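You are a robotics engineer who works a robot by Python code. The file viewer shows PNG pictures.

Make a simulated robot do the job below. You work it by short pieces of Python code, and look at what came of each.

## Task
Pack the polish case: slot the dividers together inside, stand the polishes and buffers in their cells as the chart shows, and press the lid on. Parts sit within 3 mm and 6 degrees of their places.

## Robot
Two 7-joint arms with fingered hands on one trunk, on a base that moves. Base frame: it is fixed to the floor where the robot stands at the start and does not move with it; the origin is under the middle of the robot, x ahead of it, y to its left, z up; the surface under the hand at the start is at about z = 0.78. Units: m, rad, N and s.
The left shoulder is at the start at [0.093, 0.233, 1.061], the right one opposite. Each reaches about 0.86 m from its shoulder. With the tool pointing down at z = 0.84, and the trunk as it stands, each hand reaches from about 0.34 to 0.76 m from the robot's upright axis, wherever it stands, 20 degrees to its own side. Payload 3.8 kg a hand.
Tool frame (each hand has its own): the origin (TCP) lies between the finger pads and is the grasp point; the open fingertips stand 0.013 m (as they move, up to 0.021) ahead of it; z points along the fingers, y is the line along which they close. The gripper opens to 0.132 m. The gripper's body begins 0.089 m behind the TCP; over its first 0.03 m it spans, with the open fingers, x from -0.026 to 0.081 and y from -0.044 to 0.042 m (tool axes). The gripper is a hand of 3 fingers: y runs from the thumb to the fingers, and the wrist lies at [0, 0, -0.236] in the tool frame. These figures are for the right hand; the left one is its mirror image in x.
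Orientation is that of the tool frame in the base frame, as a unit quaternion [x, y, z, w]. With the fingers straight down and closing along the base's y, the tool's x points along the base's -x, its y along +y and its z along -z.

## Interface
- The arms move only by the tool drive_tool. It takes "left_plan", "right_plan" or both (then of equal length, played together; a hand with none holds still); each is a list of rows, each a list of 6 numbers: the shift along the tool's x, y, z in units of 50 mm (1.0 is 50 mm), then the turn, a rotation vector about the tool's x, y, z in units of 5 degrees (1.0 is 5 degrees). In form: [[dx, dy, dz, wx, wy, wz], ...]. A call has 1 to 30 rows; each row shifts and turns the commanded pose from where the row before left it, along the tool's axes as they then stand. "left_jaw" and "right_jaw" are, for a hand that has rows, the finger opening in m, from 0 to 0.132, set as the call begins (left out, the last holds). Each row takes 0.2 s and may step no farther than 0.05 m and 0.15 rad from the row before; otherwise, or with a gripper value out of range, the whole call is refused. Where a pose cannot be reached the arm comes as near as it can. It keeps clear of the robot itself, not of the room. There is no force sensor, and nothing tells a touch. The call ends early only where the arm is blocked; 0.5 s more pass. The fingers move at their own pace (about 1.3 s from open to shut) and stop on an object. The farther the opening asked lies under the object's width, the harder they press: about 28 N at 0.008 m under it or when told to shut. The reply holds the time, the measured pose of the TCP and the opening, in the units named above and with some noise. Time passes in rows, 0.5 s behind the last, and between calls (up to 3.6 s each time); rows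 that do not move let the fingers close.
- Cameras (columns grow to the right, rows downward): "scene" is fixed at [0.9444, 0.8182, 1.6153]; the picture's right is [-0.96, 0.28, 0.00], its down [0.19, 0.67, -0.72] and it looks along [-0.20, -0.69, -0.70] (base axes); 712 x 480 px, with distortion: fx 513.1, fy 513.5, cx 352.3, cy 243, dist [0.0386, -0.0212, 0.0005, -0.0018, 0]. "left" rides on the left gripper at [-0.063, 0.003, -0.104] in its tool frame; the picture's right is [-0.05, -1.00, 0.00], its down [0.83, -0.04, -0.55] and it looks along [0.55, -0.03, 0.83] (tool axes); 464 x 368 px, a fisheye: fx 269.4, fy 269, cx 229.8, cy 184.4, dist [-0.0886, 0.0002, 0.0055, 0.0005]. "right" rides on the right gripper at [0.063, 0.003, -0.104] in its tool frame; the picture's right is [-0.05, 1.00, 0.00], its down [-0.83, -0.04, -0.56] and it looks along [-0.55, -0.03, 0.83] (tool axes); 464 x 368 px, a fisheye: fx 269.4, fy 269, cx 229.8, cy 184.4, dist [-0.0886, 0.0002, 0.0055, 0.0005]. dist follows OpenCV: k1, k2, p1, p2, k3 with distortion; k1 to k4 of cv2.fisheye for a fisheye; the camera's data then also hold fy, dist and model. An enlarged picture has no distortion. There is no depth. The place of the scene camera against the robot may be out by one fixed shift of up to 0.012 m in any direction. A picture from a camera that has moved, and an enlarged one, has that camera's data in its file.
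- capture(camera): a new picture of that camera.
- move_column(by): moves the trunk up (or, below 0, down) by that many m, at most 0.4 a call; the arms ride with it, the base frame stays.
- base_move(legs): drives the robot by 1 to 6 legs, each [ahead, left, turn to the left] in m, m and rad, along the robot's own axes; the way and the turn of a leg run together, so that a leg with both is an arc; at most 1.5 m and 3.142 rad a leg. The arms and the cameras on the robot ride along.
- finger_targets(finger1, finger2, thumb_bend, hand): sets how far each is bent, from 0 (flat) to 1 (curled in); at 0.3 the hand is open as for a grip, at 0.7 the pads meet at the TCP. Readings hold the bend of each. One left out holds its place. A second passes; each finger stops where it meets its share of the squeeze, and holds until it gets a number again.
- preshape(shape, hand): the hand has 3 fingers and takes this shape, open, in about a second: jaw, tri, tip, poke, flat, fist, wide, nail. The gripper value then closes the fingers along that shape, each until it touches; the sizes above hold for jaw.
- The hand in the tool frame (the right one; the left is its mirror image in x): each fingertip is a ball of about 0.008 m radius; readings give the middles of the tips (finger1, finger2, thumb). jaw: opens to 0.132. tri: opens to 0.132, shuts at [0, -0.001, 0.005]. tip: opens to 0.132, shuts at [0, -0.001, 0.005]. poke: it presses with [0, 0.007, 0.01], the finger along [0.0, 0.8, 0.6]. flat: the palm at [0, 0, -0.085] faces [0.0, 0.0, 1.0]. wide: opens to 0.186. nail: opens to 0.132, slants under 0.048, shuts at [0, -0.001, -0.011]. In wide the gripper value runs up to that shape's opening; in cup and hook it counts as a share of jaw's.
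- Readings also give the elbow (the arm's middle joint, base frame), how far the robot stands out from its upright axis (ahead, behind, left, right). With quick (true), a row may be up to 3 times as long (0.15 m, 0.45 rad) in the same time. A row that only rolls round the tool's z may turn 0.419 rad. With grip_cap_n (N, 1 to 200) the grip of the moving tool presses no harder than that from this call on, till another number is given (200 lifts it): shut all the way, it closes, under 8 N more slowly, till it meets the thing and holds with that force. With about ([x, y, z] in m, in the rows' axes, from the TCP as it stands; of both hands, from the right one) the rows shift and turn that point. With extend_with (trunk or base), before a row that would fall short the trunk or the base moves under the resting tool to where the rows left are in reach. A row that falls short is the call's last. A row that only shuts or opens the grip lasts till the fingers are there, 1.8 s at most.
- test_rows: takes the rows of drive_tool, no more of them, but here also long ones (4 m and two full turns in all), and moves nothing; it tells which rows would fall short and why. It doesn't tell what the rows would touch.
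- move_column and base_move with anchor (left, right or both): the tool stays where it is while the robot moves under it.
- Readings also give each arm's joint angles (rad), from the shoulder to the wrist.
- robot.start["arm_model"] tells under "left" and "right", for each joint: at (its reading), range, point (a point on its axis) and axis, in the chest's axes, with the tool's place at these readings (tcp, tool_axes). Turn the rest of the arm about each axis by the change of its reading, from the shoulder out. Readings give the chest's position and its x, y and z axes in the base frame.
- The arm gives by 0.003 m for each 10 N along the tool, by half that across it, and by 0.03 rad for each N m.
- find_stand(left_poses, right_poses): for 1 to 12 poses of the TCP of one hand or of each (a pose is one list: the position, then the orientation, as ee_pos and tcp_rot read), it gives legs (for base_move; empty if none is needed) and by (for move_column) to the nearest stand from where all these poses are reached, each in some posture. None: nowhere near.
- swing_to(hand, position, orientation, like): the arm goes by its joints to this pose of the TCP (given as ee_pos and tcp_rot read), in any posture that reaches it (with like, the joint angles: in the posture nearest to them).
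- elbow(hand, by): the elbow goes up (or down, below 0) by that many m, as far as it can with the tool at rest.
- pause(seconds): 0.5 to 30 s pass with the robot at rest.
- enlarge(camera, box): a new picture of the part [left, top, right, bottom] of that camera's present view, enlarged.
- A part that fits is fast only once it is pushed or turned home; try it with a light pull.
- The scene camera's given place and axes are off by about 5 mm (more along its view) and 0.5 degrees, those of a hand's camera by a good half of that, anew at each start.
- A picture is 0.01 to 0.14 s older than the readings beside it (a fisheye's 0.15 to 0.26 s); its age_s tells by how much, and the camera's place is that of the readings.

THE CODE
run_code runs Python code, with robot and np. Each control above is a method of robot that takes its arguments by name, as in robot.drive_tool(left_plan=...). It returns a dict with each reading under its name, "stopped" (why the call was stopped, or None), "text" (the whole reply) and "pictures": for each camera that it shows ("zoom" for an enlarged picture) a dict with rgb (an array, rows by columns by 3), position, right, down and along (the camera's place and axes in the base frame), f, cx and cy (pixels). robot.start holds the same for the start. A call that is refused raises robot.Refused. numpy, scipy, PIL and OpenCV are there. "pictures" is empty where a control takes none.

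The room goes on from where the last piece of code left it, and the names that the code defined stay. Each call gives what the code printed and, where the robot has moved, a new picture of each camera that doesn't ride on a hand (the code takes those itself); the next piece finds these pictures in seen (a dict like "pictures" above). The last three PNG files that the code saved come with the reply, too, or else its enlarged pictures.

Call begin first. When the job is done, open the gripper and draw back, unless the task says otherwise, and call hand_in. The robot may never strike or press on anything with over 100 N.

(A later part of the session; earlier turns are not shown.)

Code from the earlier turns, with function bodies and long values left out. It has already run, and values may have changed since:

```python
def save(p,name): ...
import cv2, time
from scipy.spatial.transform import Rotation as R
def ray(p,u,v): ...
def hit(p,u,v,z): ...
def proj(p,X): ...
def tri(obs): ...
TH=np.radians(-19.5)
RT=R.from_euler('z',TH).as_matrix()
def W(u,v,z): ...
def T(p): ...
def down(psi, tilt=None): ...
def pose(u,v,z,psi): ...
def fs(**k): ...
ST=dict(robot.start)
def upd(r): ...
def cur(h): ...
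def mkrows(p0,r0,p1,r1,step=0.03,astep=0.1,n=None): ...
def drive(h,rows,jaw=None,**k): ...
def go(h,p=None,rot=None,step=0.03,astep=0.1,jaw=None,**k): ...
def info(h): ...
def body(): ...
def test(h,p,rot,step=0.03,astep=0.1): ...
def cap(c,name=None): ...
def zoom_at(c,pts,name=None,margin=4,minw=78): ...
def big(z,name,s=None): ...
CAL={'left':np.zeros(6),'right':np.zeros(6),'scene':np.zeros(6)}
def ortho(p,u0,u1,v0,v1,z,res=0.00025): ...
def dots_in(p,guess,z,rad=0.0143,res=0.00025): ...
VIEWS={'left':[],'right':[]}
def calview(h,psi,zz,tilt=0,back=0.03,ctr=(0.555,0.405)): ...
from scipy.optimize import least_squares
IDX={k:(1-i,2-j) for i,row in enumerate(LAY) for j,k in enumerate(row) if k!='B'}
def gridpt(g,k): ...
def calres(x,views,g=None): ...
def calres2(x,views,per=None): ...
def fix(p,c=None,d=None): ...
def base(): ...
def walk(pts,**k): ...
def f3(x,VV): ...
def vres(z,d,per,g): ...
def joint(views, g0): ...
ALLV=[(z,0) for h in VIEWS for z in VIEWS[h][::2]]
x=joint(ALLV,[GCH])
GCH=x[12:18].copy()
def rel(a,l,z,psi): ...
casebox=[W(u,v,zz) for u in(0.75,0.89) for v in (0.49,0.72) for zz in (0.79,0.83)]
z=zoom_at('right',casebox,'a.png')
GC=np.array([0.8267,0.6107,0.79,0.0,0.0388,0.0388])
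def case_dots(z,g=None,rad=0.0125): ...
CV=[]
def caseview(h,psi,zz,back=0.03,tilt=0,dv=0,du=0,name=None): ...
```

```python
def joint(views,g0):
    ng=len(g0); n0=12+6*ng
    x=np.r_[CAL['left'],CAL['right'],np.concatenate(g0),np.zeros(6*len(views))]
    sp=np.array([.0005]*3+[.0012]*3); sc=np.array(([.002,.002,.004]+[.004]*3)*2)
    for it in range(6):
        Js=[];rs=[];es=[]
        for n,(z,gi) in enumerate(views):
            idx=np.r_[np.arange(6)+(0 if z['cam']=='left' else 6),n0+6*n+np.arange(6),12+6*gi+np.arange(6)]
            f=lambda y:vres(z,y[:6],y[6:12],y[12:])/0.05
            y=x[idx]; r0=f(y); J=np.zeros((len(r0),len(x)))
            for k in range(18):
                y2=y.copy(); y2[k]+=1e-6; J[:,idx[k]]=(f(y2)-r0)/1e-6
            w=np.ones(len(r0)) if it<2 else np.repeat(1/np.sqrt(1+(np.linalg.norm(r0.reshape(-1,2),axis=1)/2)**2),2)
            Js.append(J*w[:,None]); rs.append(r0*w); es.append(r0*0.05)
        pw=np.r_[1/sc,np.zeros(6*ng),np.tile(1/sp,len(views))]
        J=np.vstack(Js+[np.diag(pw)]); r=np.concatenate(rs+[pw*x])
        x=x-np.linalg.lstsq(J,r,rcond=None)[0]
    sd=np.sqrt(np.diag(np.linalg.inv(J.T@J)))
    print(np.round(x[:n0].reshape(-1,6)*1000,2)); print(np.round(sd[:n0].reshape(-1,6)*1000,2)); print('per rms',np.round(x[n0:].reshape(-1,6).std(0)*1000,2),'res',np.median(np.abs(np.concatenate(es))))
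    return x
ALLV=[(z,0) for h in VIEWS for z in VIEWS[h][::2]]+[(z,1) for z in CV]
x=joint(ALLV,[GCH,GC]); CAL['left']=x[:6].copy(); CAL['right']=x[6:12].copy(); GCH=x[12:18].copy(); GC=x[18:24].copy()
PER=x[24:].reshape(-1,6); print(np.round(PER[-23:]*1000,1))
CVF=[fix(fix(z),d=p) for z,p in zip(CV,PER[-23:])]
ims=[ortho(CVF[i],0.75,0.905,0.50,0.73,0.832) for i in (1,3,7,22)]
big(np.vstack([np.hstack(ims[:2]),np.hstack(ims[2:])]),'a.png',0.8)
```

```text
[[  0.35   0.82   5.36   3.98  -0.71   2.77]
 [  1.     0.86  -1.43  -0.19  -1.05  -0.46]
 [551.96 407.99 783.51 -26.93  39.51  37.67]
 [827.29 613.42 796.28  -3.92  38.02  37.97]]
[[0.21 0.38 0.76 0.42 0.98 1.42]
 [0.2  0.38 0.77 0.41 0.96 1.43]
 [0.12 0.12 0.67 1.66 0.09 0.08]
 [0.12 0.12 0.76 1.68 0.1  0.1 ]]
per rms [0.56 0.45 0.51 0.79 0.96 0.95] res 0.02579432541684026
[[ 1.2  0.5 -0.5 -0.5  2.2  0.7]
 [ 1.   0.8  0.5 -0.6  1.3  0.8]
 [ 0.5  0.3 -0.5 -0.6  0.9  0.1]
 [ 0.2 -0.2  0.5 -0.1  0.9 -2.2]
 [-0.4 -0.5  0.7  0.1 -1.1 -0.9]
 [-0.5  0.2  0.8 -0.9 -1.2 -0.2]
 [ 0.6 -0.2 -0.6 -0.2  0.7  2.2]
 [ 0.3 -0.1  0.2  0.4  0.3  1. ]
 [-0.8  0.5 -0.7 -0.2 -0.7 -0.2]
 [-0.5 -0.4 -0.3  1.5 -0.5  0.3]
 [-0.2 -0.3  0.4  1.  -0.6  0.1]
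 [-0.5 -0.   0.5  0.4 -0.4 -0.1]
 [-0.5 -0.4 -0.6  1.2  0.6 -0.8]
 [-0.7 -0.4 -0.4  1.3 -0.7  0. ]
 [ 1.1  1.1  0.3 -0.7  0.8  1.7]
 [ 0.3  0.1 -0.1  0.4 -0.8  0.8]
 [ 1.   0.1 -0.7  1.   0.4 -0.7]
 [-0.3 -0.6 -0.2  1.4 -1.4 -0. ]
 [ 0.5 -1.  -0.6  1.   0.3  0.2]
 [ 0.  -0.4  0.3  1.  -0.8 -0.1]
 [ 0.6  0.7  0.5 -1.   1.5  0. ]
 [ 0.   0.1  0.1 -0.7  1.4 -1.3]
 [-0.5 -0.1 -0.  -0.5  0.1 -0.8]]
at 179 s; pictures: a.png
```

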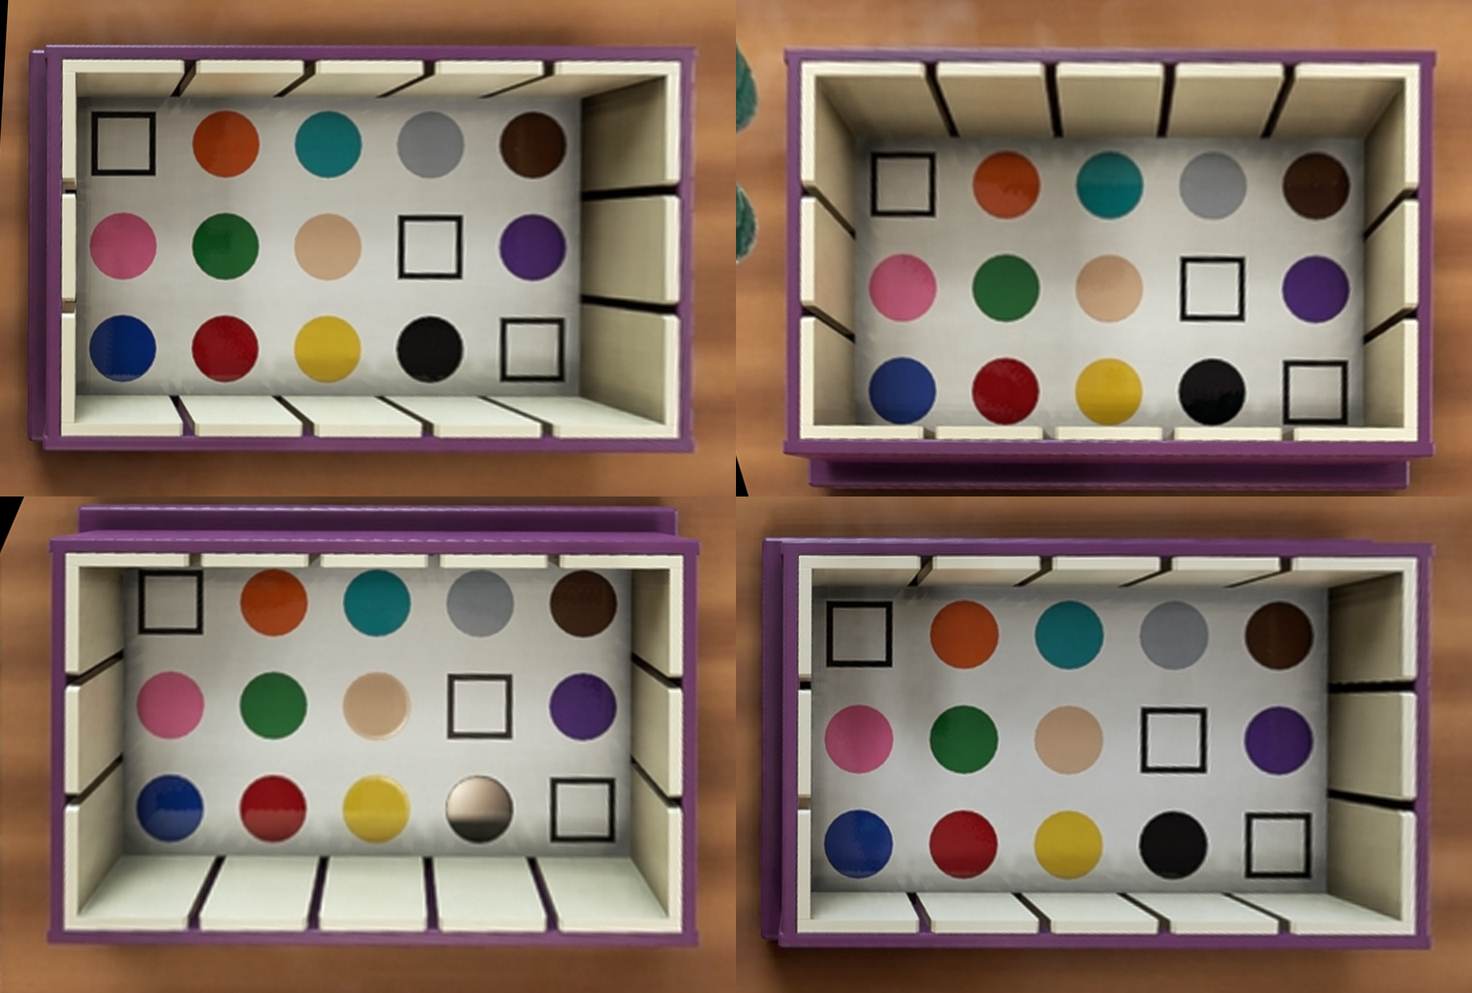

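```python
GC[4]=GC[5]=0.038
RC=R.from_euler('z',TH+GC[3]).as_matrix(); OC=W(GC[0],GC[1],0)
def C(a,b,z): return OC+RC@np.array([a,b,z],float)
def Ci(p): return RC.T@(np.array(p)-OC)
def plane(p,o,e1,e2,r1,r2,res=0.0002):
    # columns along e1, rows along -e2
    a=np.arange(r1[0],r1[1],res); b=np.arange(r2[1],r2[0],-res)
    X=np.array(o)+a[None,:,None]*np.array(e1)+b[:,None,None]*np.array(e2)
    uv=proj(p,X.reshape(-1,3)).reshape(len(b),len(a),2).astype(np.float32)
    return cv2.remap(p['rgb'],uv[...,0],uv[...,1],cv2.INTER_CUBIC)
def ticks(im,r1,r2,res=0.0002,st=0.01,lines1=(),lines2=()):
    im=np.ascontiguousarray(im).copy()
    for a in np.arange(np.ceil(r1[0]/st),r1[1]/st):
        x=int(round((a*st-r1[0])/res)); cv2.line(im,(x,0),(x,8),(255,255,0),1); cv2.putText(im,'%d'%round(a*st*1000),(x-12,20),0,0.35,(0,255,255),1)
    for b in np.arange(np.ceil(r2[0]/st),r2[1]/st):
        y=int(round((r2[1]-b*st)/res)); cv2.line(im,(0,y),(8,y),(255,255,0),1); cv2.putText(im,'%d'%round(b*st*1000),(10,y+4),0,0.35,(0,255,255),1)
    for a in lines1:
        x=int(round((a-r1[0])/res)); im[::4,x]=(255,0,0)
    for b in lines2:
        y=int(round((r2[1]-b)/res)); im[y,::4]=(255,0,0)
    return im
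eA,eB,eZ=RC.T
for zz in np.arange(0.830,0.840,0.001):
    ims=np.array([plane(p,C(0,0,zz),eB,eA,(-.105,.105),(-.067,.067),0.0004).astype(float) for p in CVF])
    ims/=ims.mean((1,2),keepdims=True)
    m=np.ones(ims.shape[1:3],bool); m[18:-18,18:-18]=False
    print(round(zz,4),np.abs(ims-np.median(ims,0)).mean((0,3))[m].mean())
```

```text
0.83 0.09262219500019536
0.831 0.09928432779034567
0.832 0.10836118804903969
0.833 0.11728760777515417
0.834 0.12589097171363367
0.835 0.1337585454544159
0.836 0.1405982831747107
0.837 0.14648778679175736
0.838 0.15128531328120326
0.839 0.15537981040772467
0.84 0.15890748555814854
at 179 s; pictures: none, as the robot has not moved
```

```python
for zz in np.arange(0.824,0.8305,0.0005):
    ims=np.array([plane(p,C(0,0,zz),eB,eA,(-.105,.105),(-.067,.067),0.0004).astype(float) for p in CVF])
    ims/=ims.mean((1,2),keepdims=True)
    m=np.ones(ims.shape[1:3],bool); m[18:-18,18:-18]=False
    print(round(zz,4),np.abs(ims-np.median(ims,0)).mean((0,3))[m].mean())
r1=(-.115,.115); r2=(-.075,.075)
ims=np.array([plane(p,C(0,0,0.828),-eB,eA,r1,r2) for p in CVF])
big(ticks(np.median(ims,0).astype(np.uint8),r1,r2,lines1=(-.057,-.019,.019,.057),lines2=(-.019,.019)),'a.png')
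im1=ticks(plane(CVF[3],C(0.056,0,0),-eB,eZ,r1,(0.78,0.84)),r1,(0.78,0.84))
im2=ticks(plane(CVF[12],C(-0.056,0,0),-eB,eZ,r1,(0.78,0.84)),r1,(0.78,0.84))
im3=ticks(plane(CVF[1],C(0,-0.094,0),eA,eZ,r1,(0.78,0.84)),r1,(0.78,0.84))
big(np.vstack([im1,im2,im3]),'b.png')
```

```text
0.824 0.2125379121161242
0.8245 0.2007266032865476
0.825 0.18928180880221715
0.8255 0.1778066818363453
0.826 0.16631986796672782
0.8265 0.15483718364452373
0.827 0.14332855301452874
0.8275 0.13148334239755205
0.828 0.11952467871620649
0.8285 0.10828218110887634
0.829 0.09907826383745223
0.8295 0.09362943118049435
0.83 0.09262219500019536
0.8305 0.09517832151835713
at 179 s; pictures: a.png, b.png
```

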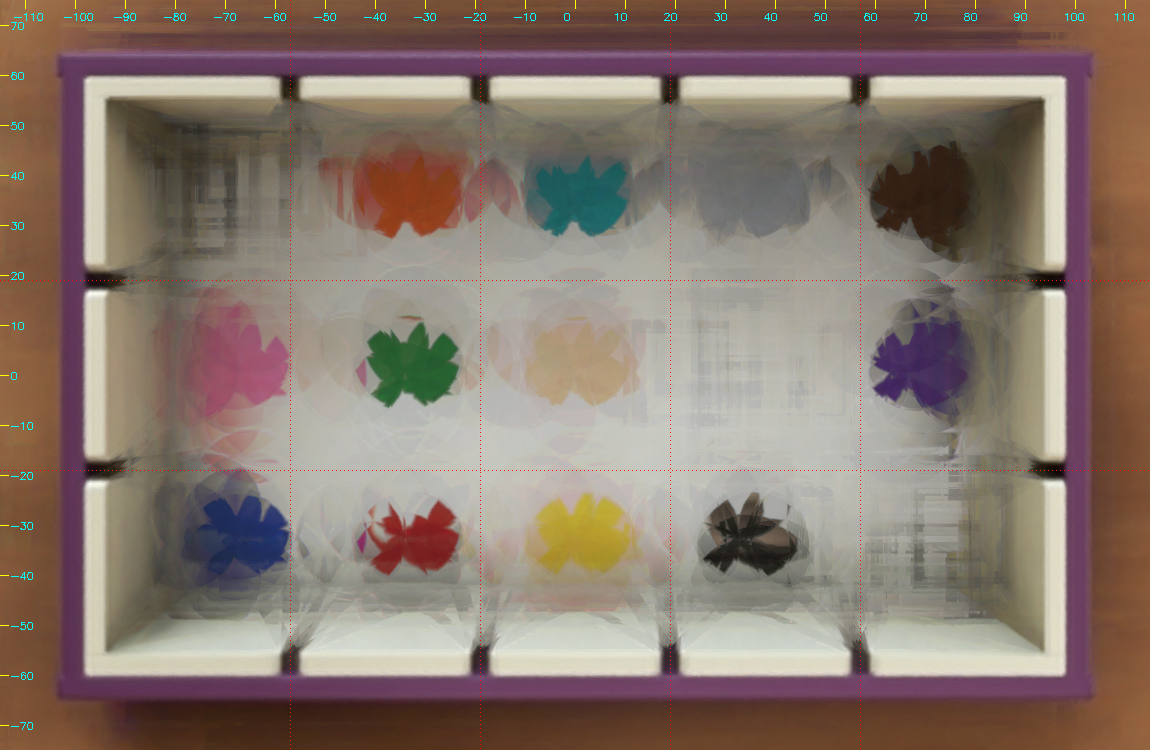

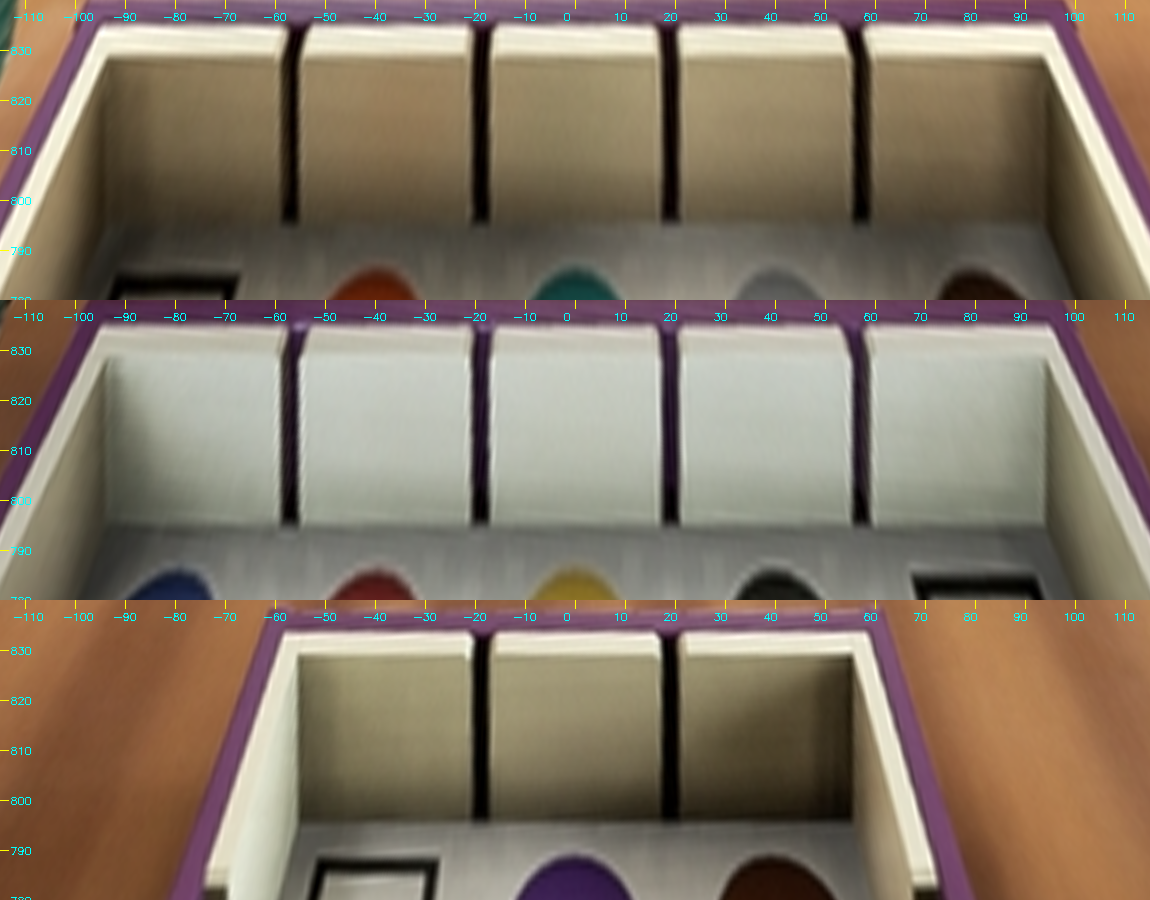

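```python
ZR=0.8298; ZF=0.7963
go('right',W(0.72,0.65,0.98),down(-180),jaw=0.02)
rot=down(0)*R.from_euler('y',45,degrees=True)
print(test('left',W(0.90,0.65,0.95),rot))
go('left',W(0.90,0.65,0.95),rot); info('left'); info('right')
def handview(name):
    upd(robot.pause(seconds=0.5)); p,r=cur('right'); m=r.as_matrix()
    z=zoom_at('left',[p+r.apply([0,a,b]) for a in(-.07,.07) for b in(-.11,.03)])
    r1=(-.06,.06); r2=(-0.025,0.10)
    print(ST['right_finger_gap'],ST['right_fingertips'],ST['right_bend'])
    return ticks(plane(fix(z),p,m[:,1],-m[:,2],r1,r2,0.00025),r1,r2,0.00025,lines1=(0,),lines2=(0,))
def grip(h,w,n=1,**k):
    return upd(robot.drive_tool(**{h+'_plan':[[0]*6]*n,h+'_jaw':float(w)},**k))
ims=[]
for w in (0.035,0.015,0.003):
    grip('right',w); ims.append(handview(''))
big(np.hstack(ims),'a.png')
ims=[]
for sh,w in (('tri',0.015),('tip',0.015),('nail',0.015)):
    upd(robot.preshape(shape=sh,hand='right')); grip('right',w); ims.append(handview(''))
big(np.hstack(ims),'b.png')
upd(robot.preshape(shape='jaw',hand='right')); grip('right',0.015); cap('right','c.png')
```

```text
every row is in reach
left fingertips at the last pose, as now bent (base frame): [[1.095, 0.379, 0.938], [1.079, 0.385, 0.955], [1.038, 0.241, 0.947]]
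left T [0.9016 0.6487 0.949 ] yaw 0.12 z [-0.7081 -0.0038 -0.7061] gap 0.1318 q [2.286, 1.611, -1.625, 2.286, -0.843, 0.737, 0.89]
right T [0.7197 0.6502 0.9809] yaw -179.84 z [-0.0023  0.0016 -1.    ] gap 0.0197 q [2.532, 1.159, -1.508, 2.066, 2.093, -1.522, 1.41]
0.0347 [[0.0124, 0.0255, 0.0062], [-0.0124, 0.025, 0.0054], [0.0004, -0.0269, 0.0039]] [0.59, 0.59, 0.59]
0.0156 [[0.012, 0.0146, 0.0044], [-0.012, 0.0153, 0.0055], [-0.0002, -0.0159, 0.0046]] [0.66, 0.66, 0.65]
0.0033 [[0.0118, 0.0091, 0.0051], [-0.012, 0.01, 0.0051], [0.0, -0.0101, 0.0046]] [0.7, 0.69, 0.69]
0.0157 [[0.012, 0.015, 0.0057], [-0.0122, 0.0147, 0.0048], [-0.0004, -0.0175, 0.0043]] [0.66, 0.66, 0.65]
0.0165 [[0.0122, 0.0158, 0.0048], [-0.0117, 0.016, 0.0054], [0.0002, -0.0173, 0.0039]] [0.65, 0.66, 0.65]
0.0146 [[0.0122, 0.0139, -0.0114], [-0.0124, 0.0148, -0.0108], [0.0001, -0.0163, -0.012]] [0.71, 0.71, 0.55]
at 205 s; pictures: scene, a.png, b.png, c.png
```

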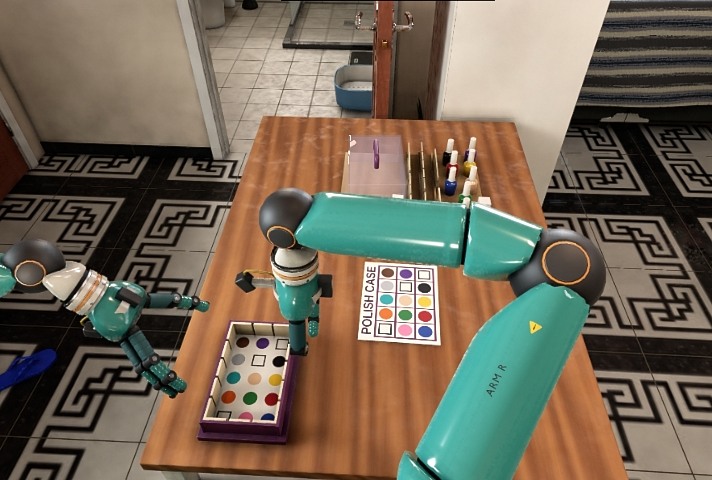

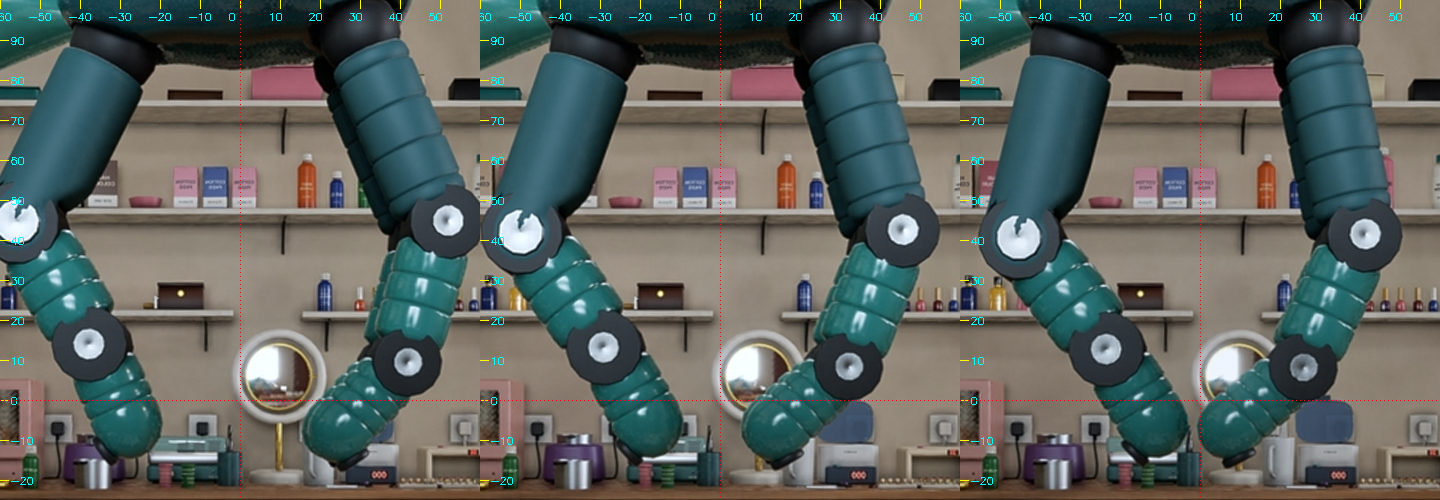

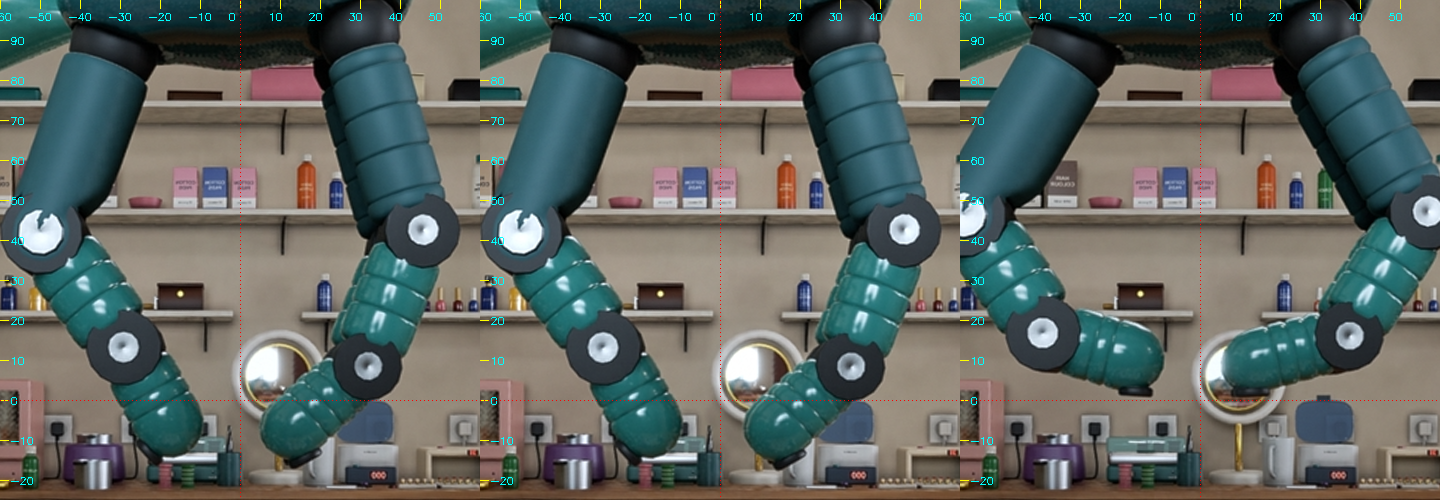

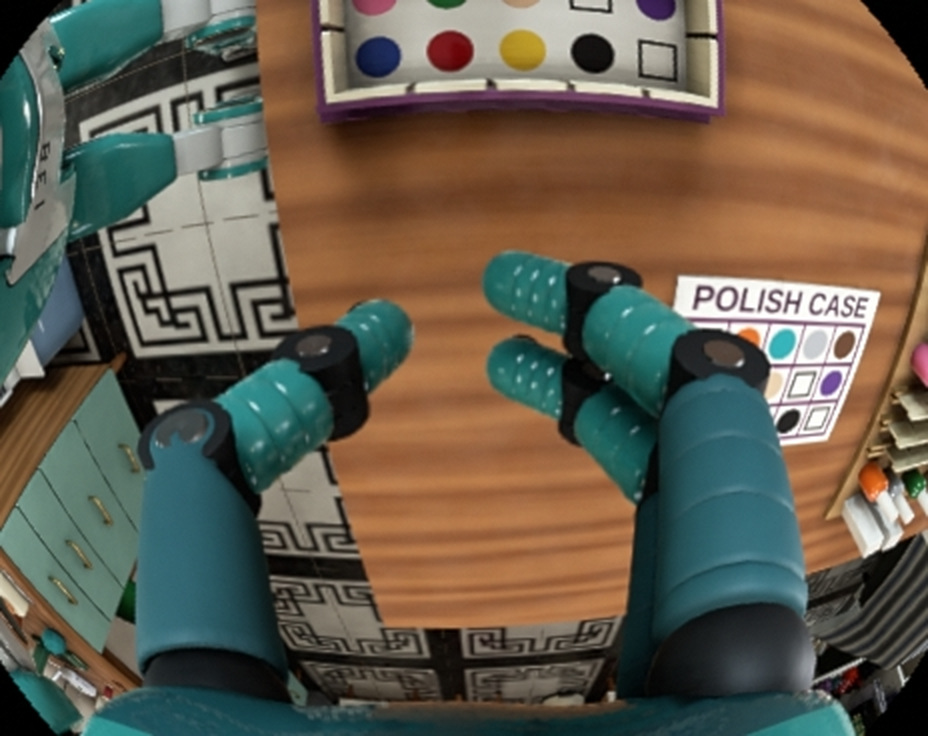

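```python
def park(h,z=1.02):
    if h=='left': go('left',*rel(0.38,0.25,z,90))
    else: go('right',*rel(0.40,-0.18,z,-30))
def to_tray(v=0.35,u=-0.01):
    r=walk([(base()[0],1.11,-90),(0.3,1.11,-45),(-0.1,1.09,0),(-0.09,v,0)])
    if r.get('stopped'): return r
    return walk([(u,v,0)])
def to_case(u=0.82,v=1.05):
    r=walk([(-0.1,base()[1],0),(-0.1,1.09,0),(0.3,1.11,-45),(u,1.11,-90)])
    if r.get('stopped'): return r
    return walk([(u,v,-90)])
park('left'); park('right'); grip('right',0.132)
t0=time.time(); to_tray(); print(time.time()-t0); body()
TV=[]
def trayview(h,u,v,zz,psi,tilt=0,boxes=None):
    rot=down(psi)*R.from_euler('y',tilt,degrees=True); p=W(u,v,zz)
    t=test(h,p,rot)
    if not t.startswith('every'): print(psi,t[:200]); return
    go(h,p,rot); upd(robot.pause(seconds=0.5)); print(len(TV),'elbow',T(ST[h+'_elbow']))
    for b in boxes:
        z=zoom_at(h,[W(a,c,d) for a in b[:2] for c in b[2:4] for d in b[4:]]); TV.append(fix(z))
rackR=(0.46,0.56,-0.15,0.07,0.79,0.83); rackL=(0.46,0.56,0.03,0.23,0.79,0.83)
trayview('right',0.42,-0.03,0.96,0,0,[rackR]); big(TV[-1],'a.png')
trayview('right',0.42,0.13,0.96,0,0,[rackL]); big(TV[-1],'b.png')
```

```text
base [-0.109  0.347 -0.668] t 224.9
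base [-0.014  0.346  0.019] t 226.4
23.992977380752563
{'t': 226.4, 'robot x, y, heading': [0.102, 0.3311, -0.34], 'stands out': [0.468, 0.28, 0.563, 0.519], 'chest position': [0.1485, 0.3176, 1.05], 'chest axes': [[0.825, -0.2886, -0.4859], [0.3301, 0.9439, -0.0001], [0.4587, -0.1603, 0.874]], 'trunk travel left (down, up)': [-0.351, 0.131]}
0 elbow [ 0.1673 -0.1834  1.1481]
1 elbow [ 0.2696 -0.1249  1.1643]
at 231 s; pictures: scene, a.png, b.png
```

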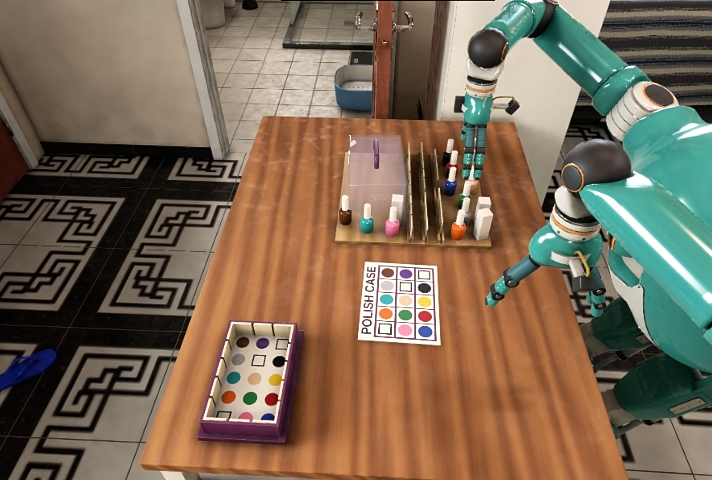

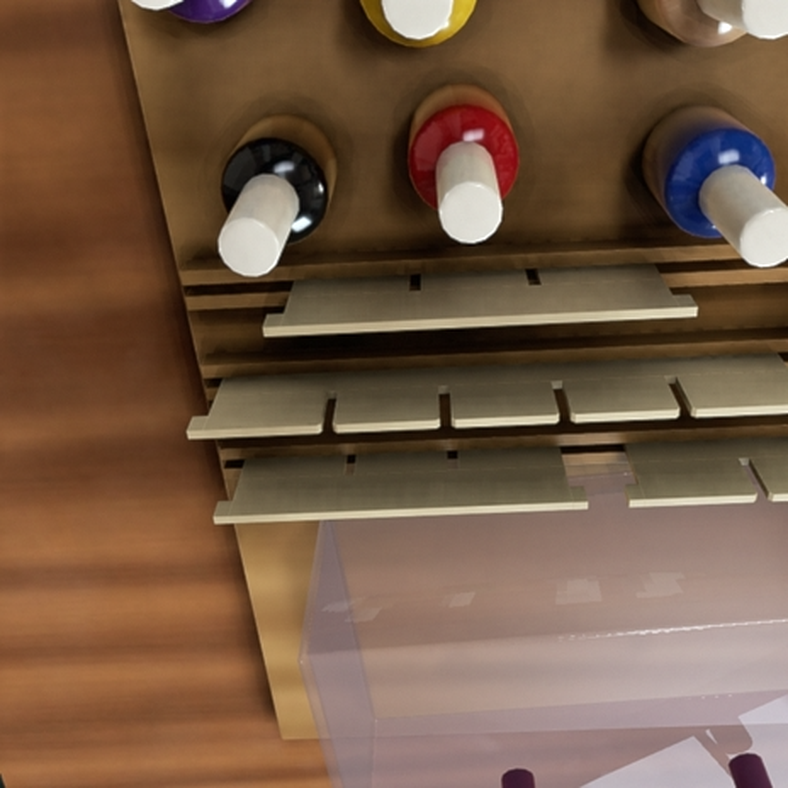

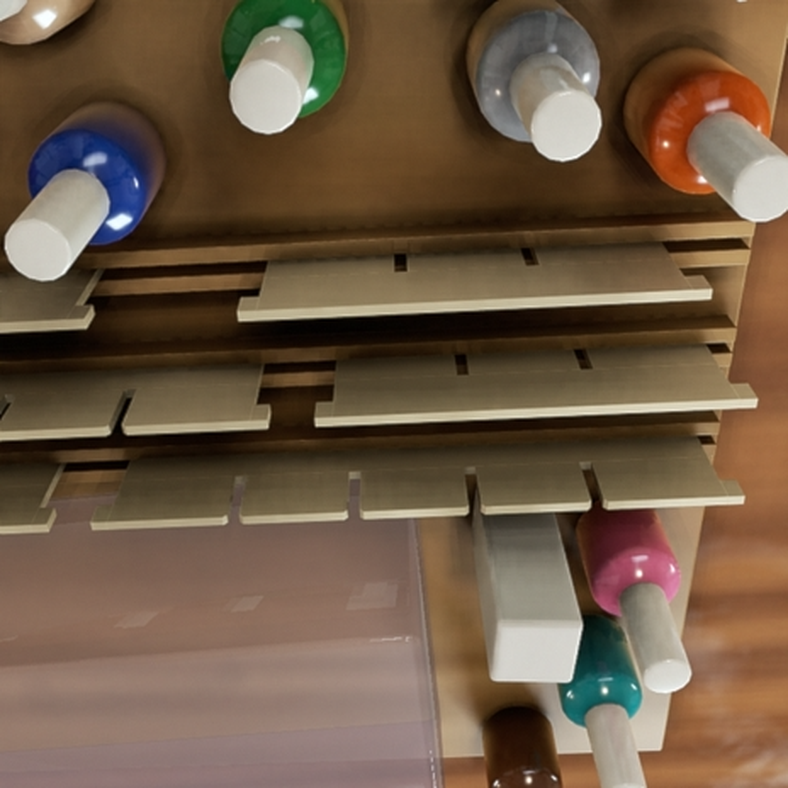

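```python
rack=(0.46,0.56,-0.15,0.23,0.79,0.83); lidb=(0.54,0.71,-0.15,0.13,0.79,0.92); botR=(0.34,0.47,-0.15,0.05,0.79,0.87); botL=(0.34,0.47,0.03,0.23,0.79,0.87); farL=(0.55,0.71,0.11,0.23,0.79,0.87)
grip('right',0.132)
trayview('right',0.42,0.13,1.0,0,0,[botL,farL])
trayview('right',0.55,0.13,1.0,0,15,[rackL,botL,farL])
trayview('right',0.55,-0.03,1.0,0,15,[rackR,botR,lidb])
trayview('right',0.42,-0.03,1.0,0,0,[botR,lidb])
trayview('right',0.51,0.05,1.0,-90,0,[rackR,rackL,botR,lidb])
trayview('right',0.51,0.20,0.98,-90,0,[rackL,botL,farL])
trayview('right',0.51,0.02,1.0,90,0,[rackR,rackL,botL,lidb,farL])
print(len(TV))
big(TV[8],'a.png'); big(TV[15],'b.png'); big(TV[16],'c.png')
```

```text
2 elbow [ 0.2685 -0.1179  1.1741]
4 elbow [ 0.3542 -0.0158  1.1732]
7 elbow [ 0.3226 -0.0706  1.1682]
10 elbow [ 0.1701 -0.1797  1.1584]
12 elbow [ 0.2668 -0.1127  1.1898]
16 elbow [ 0.3278 -0.0373  1.2026]
90 right hand would fall short: row 25, 26, 27, 28, 29, 30 (row 25: joint 1, 7 at its end (1 is at the shoulder); short by 0.005 m and 0.087 rad; another posture of the arm reaches the last pose; with ex
19
at 245 s; pictures: scene, a.png, b.png, c.png
```

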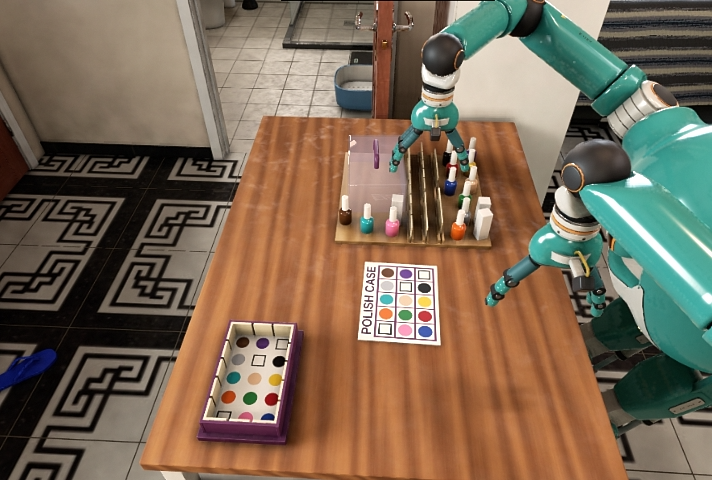

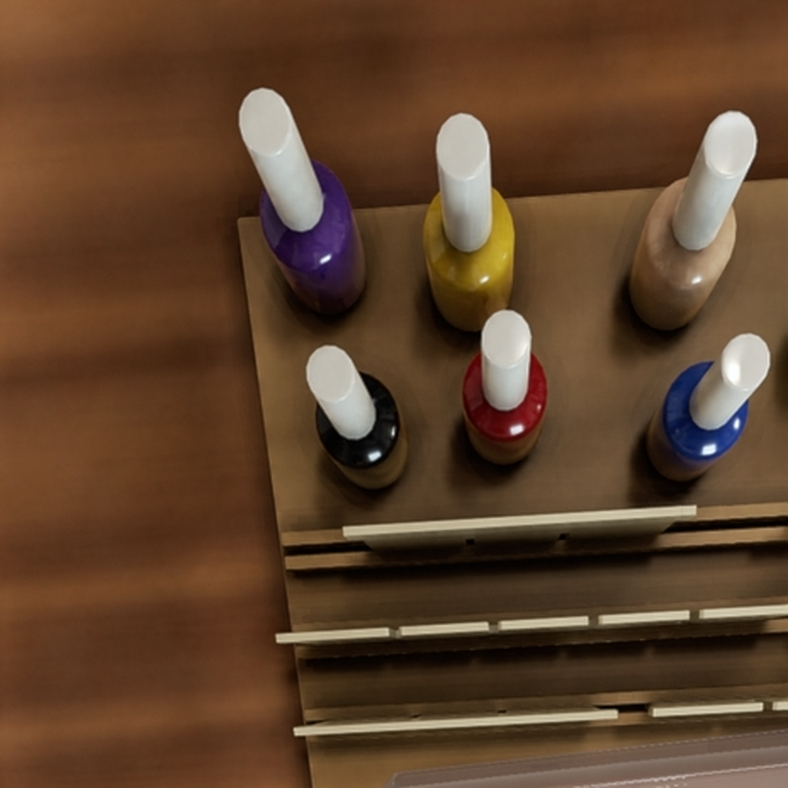

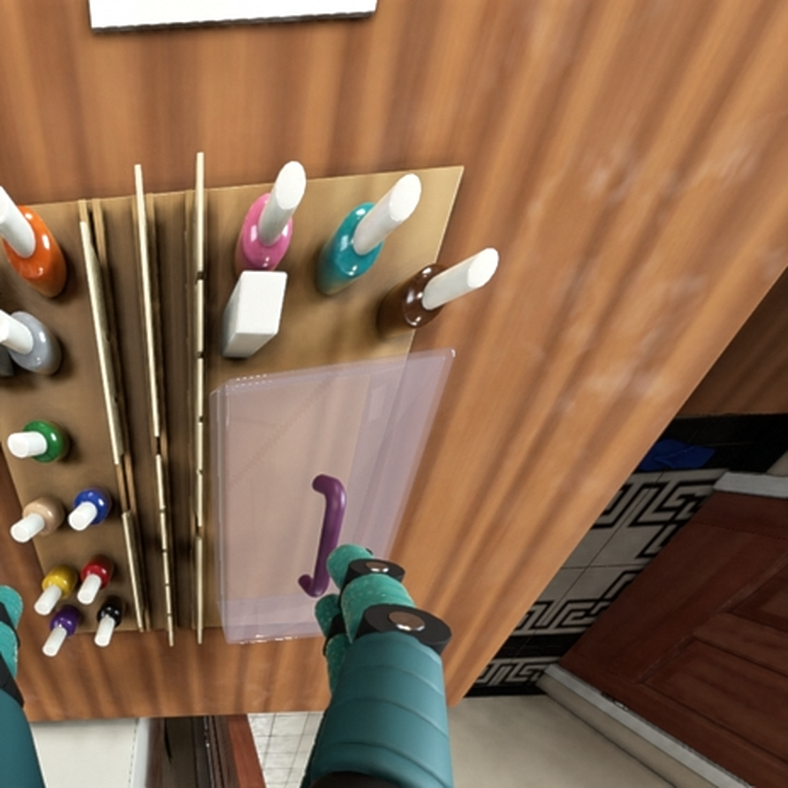

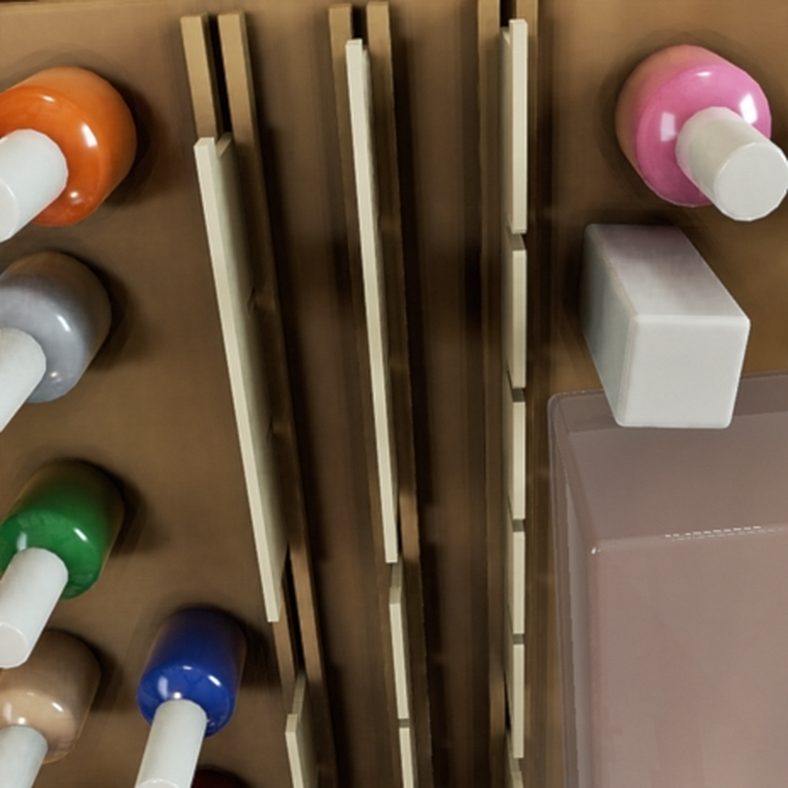

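```python
eU,eV=RT[:,0],RT[:,1]
def inview(p,o,e1,e2,r1,r2,res):
    q=dict(p); q['rgb']=np.full(p['rgb'].shape[:2],255,np.uint8); return plane(q,o,e1,e2,r1,r2,res)>250
def merged(views,zz,r1,r2,res=0.0003,o=None,e1=None,e2=None):
    o=W(0,0,zz) if o is None else o; e1=eV if e1 is None else e1; e2=eU if e2 is None else e2
    ims=[]
    for p in views:
        im=plane(p,o,e1,e2,r1,r2,res).astype(np.float32); im[~inview(p,o,e1,e2,r1,r2,res)]=np.nan; ims.append(im)
    return np.array(ims)
import warnings; warnings.filterwarnings('ignore')
k=1/1.7
print('cap tops')
print(T(tri([(TV[0],468*k,212*k),(TV[8],506*k,338*k)])[0]),tri([(TV[0],468*k,212*k),(TV[8],506*k,338*k)])[1])
print(T(tri([(TV[0],247*k,245*k),(TV[8],330*k,372*k)])[0]))
print('div corner',T(tri([(TV[0],263*k,333*k),(TV[8],344*k,531*k)])[0]),T(tri([(TV[0],697*k,312*k),(TV[8],695*k,511*k)])[0]))
print('div corner',T(tri([(TV[0],187*k,435*k),(TV[8],276*k,638*k)])[0]),T(tri([(TV[0],215*k,520*k),(TV[8],293*k,731*k)])[0]))
print('buffer',T(tri([(TV[1],535*k,650*k),(TV[16],683*k,372*k)])[0]))
print('lid corner',T(tri([(TV[1],414*k,638*k),(TV[16],592*k,549*k)])[0]),T(tri([(TV[0],300*k,657*k),(TV[8],396*k,775*k)])[0]))
print('tray corner',T(tri([(TV[1],662*k,750*k),(TV[15],463*k,166*k)])[0]))
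big(TV[9],'a.png'); big(TV[11],'b.png')
```

```text
cap tops
[ 0.4241 -0.0187  0.8682] [0.0005, 0.0005]
[ 0.4296 -0.0719  0.8678]
div corner [ 0.4673 -0.0785  0.8377] [0.4673 0.0476 0.8369]
div corner [ 0.5019 -0.1084  0.8373] [ 0.5361 -0.1062  0.8377]
buffer [0.5703 0.1694 0.8601]
lid corner [0.5501 0.1327 0.8731] [ 0.5474 -0.066   0.89  ]
tray corner [0.7119 0.2425 0.7878]
at 245 s; pictures: a.png, b.png
```

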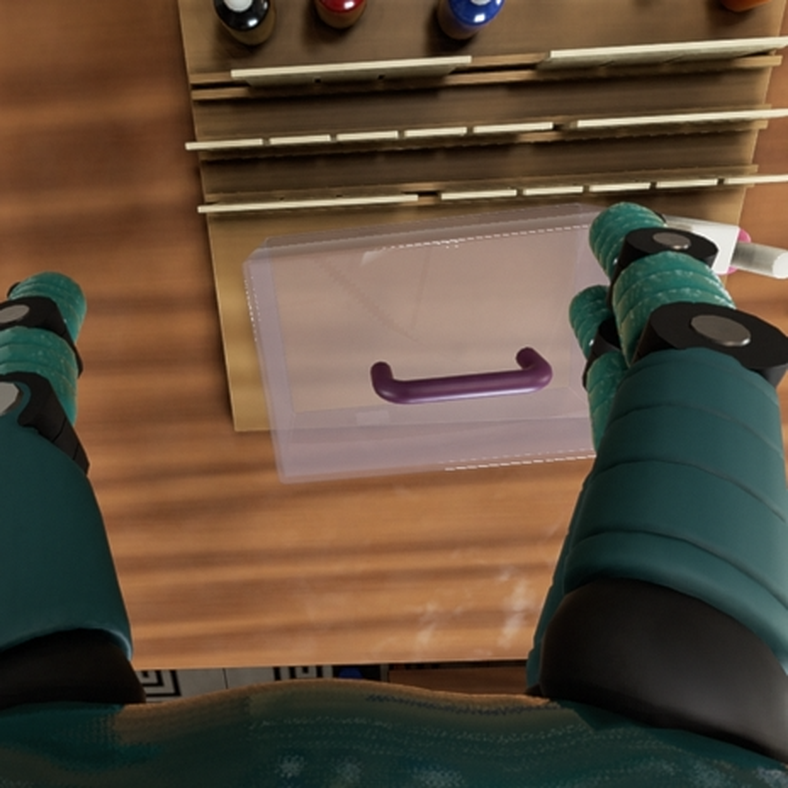

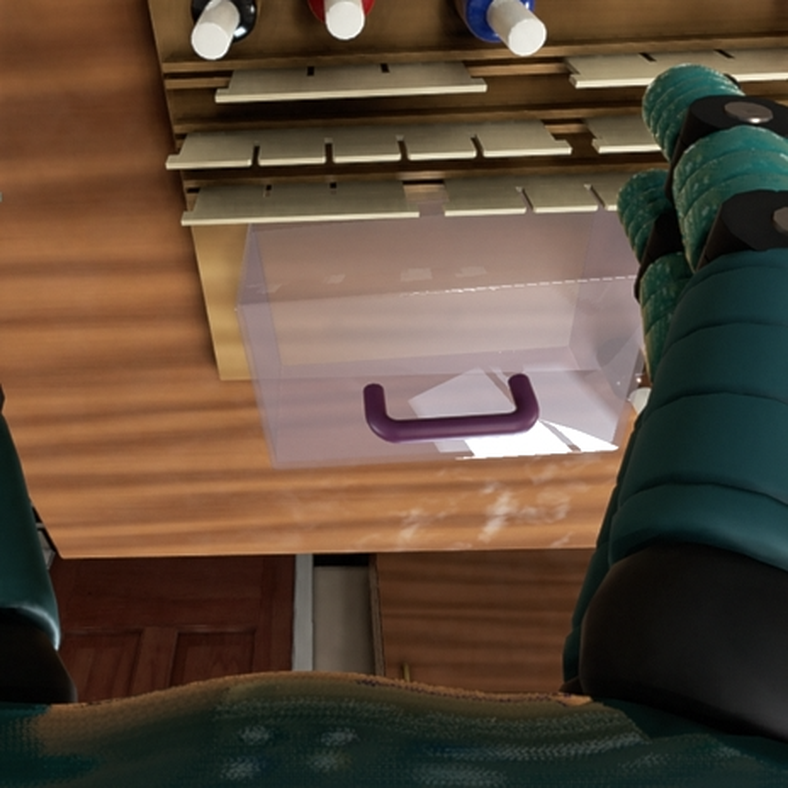

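```python
def show(views,zz,r1,r2,res,name=None,**k):
    m=merged(views,zz,r1,r2,res); im=np.nan_to_num(np.nanmedian(m,0)).astype(np.uint8)
    im=ticks(im,r1,r2,res,**k)
    if name: big(im,name,1)
    return im
show([TV[i] for i in (0,1,4,7,8,12,13,16)],0.8373,(-0.13,0.26),(0.44,0.58),0.00027,'a.png')
show([TV[i] for i in (2,3,5,6,8,9,10,11,14,15,17,18)],0.868,(-0.13,0.26),(0.33,0.72),0.00035,'b.png',st=0.02)
r2=(0.785,0.85)
im1=ticks(plane(TV[1],W(0.5355,0,0),eV,eZ,(0.01,0.26),r2),(0.01,0.26),r2)
im2=ticks(plane(TV[0],W(0.5005,0,0),eV,eZ,(-0.13,0.12),r2),(-0.13,0.12),r2)
im3=ticks(plane(TV[1],W(0.5005,0,0),eV,eZ,(0.01,0.26),r2),(0.01,0.26),r2)
big(np.vstack([im1,im2,im3]),'c.png')
```

```text
at 245 s; pictures: a.png, b.png, c.png
```

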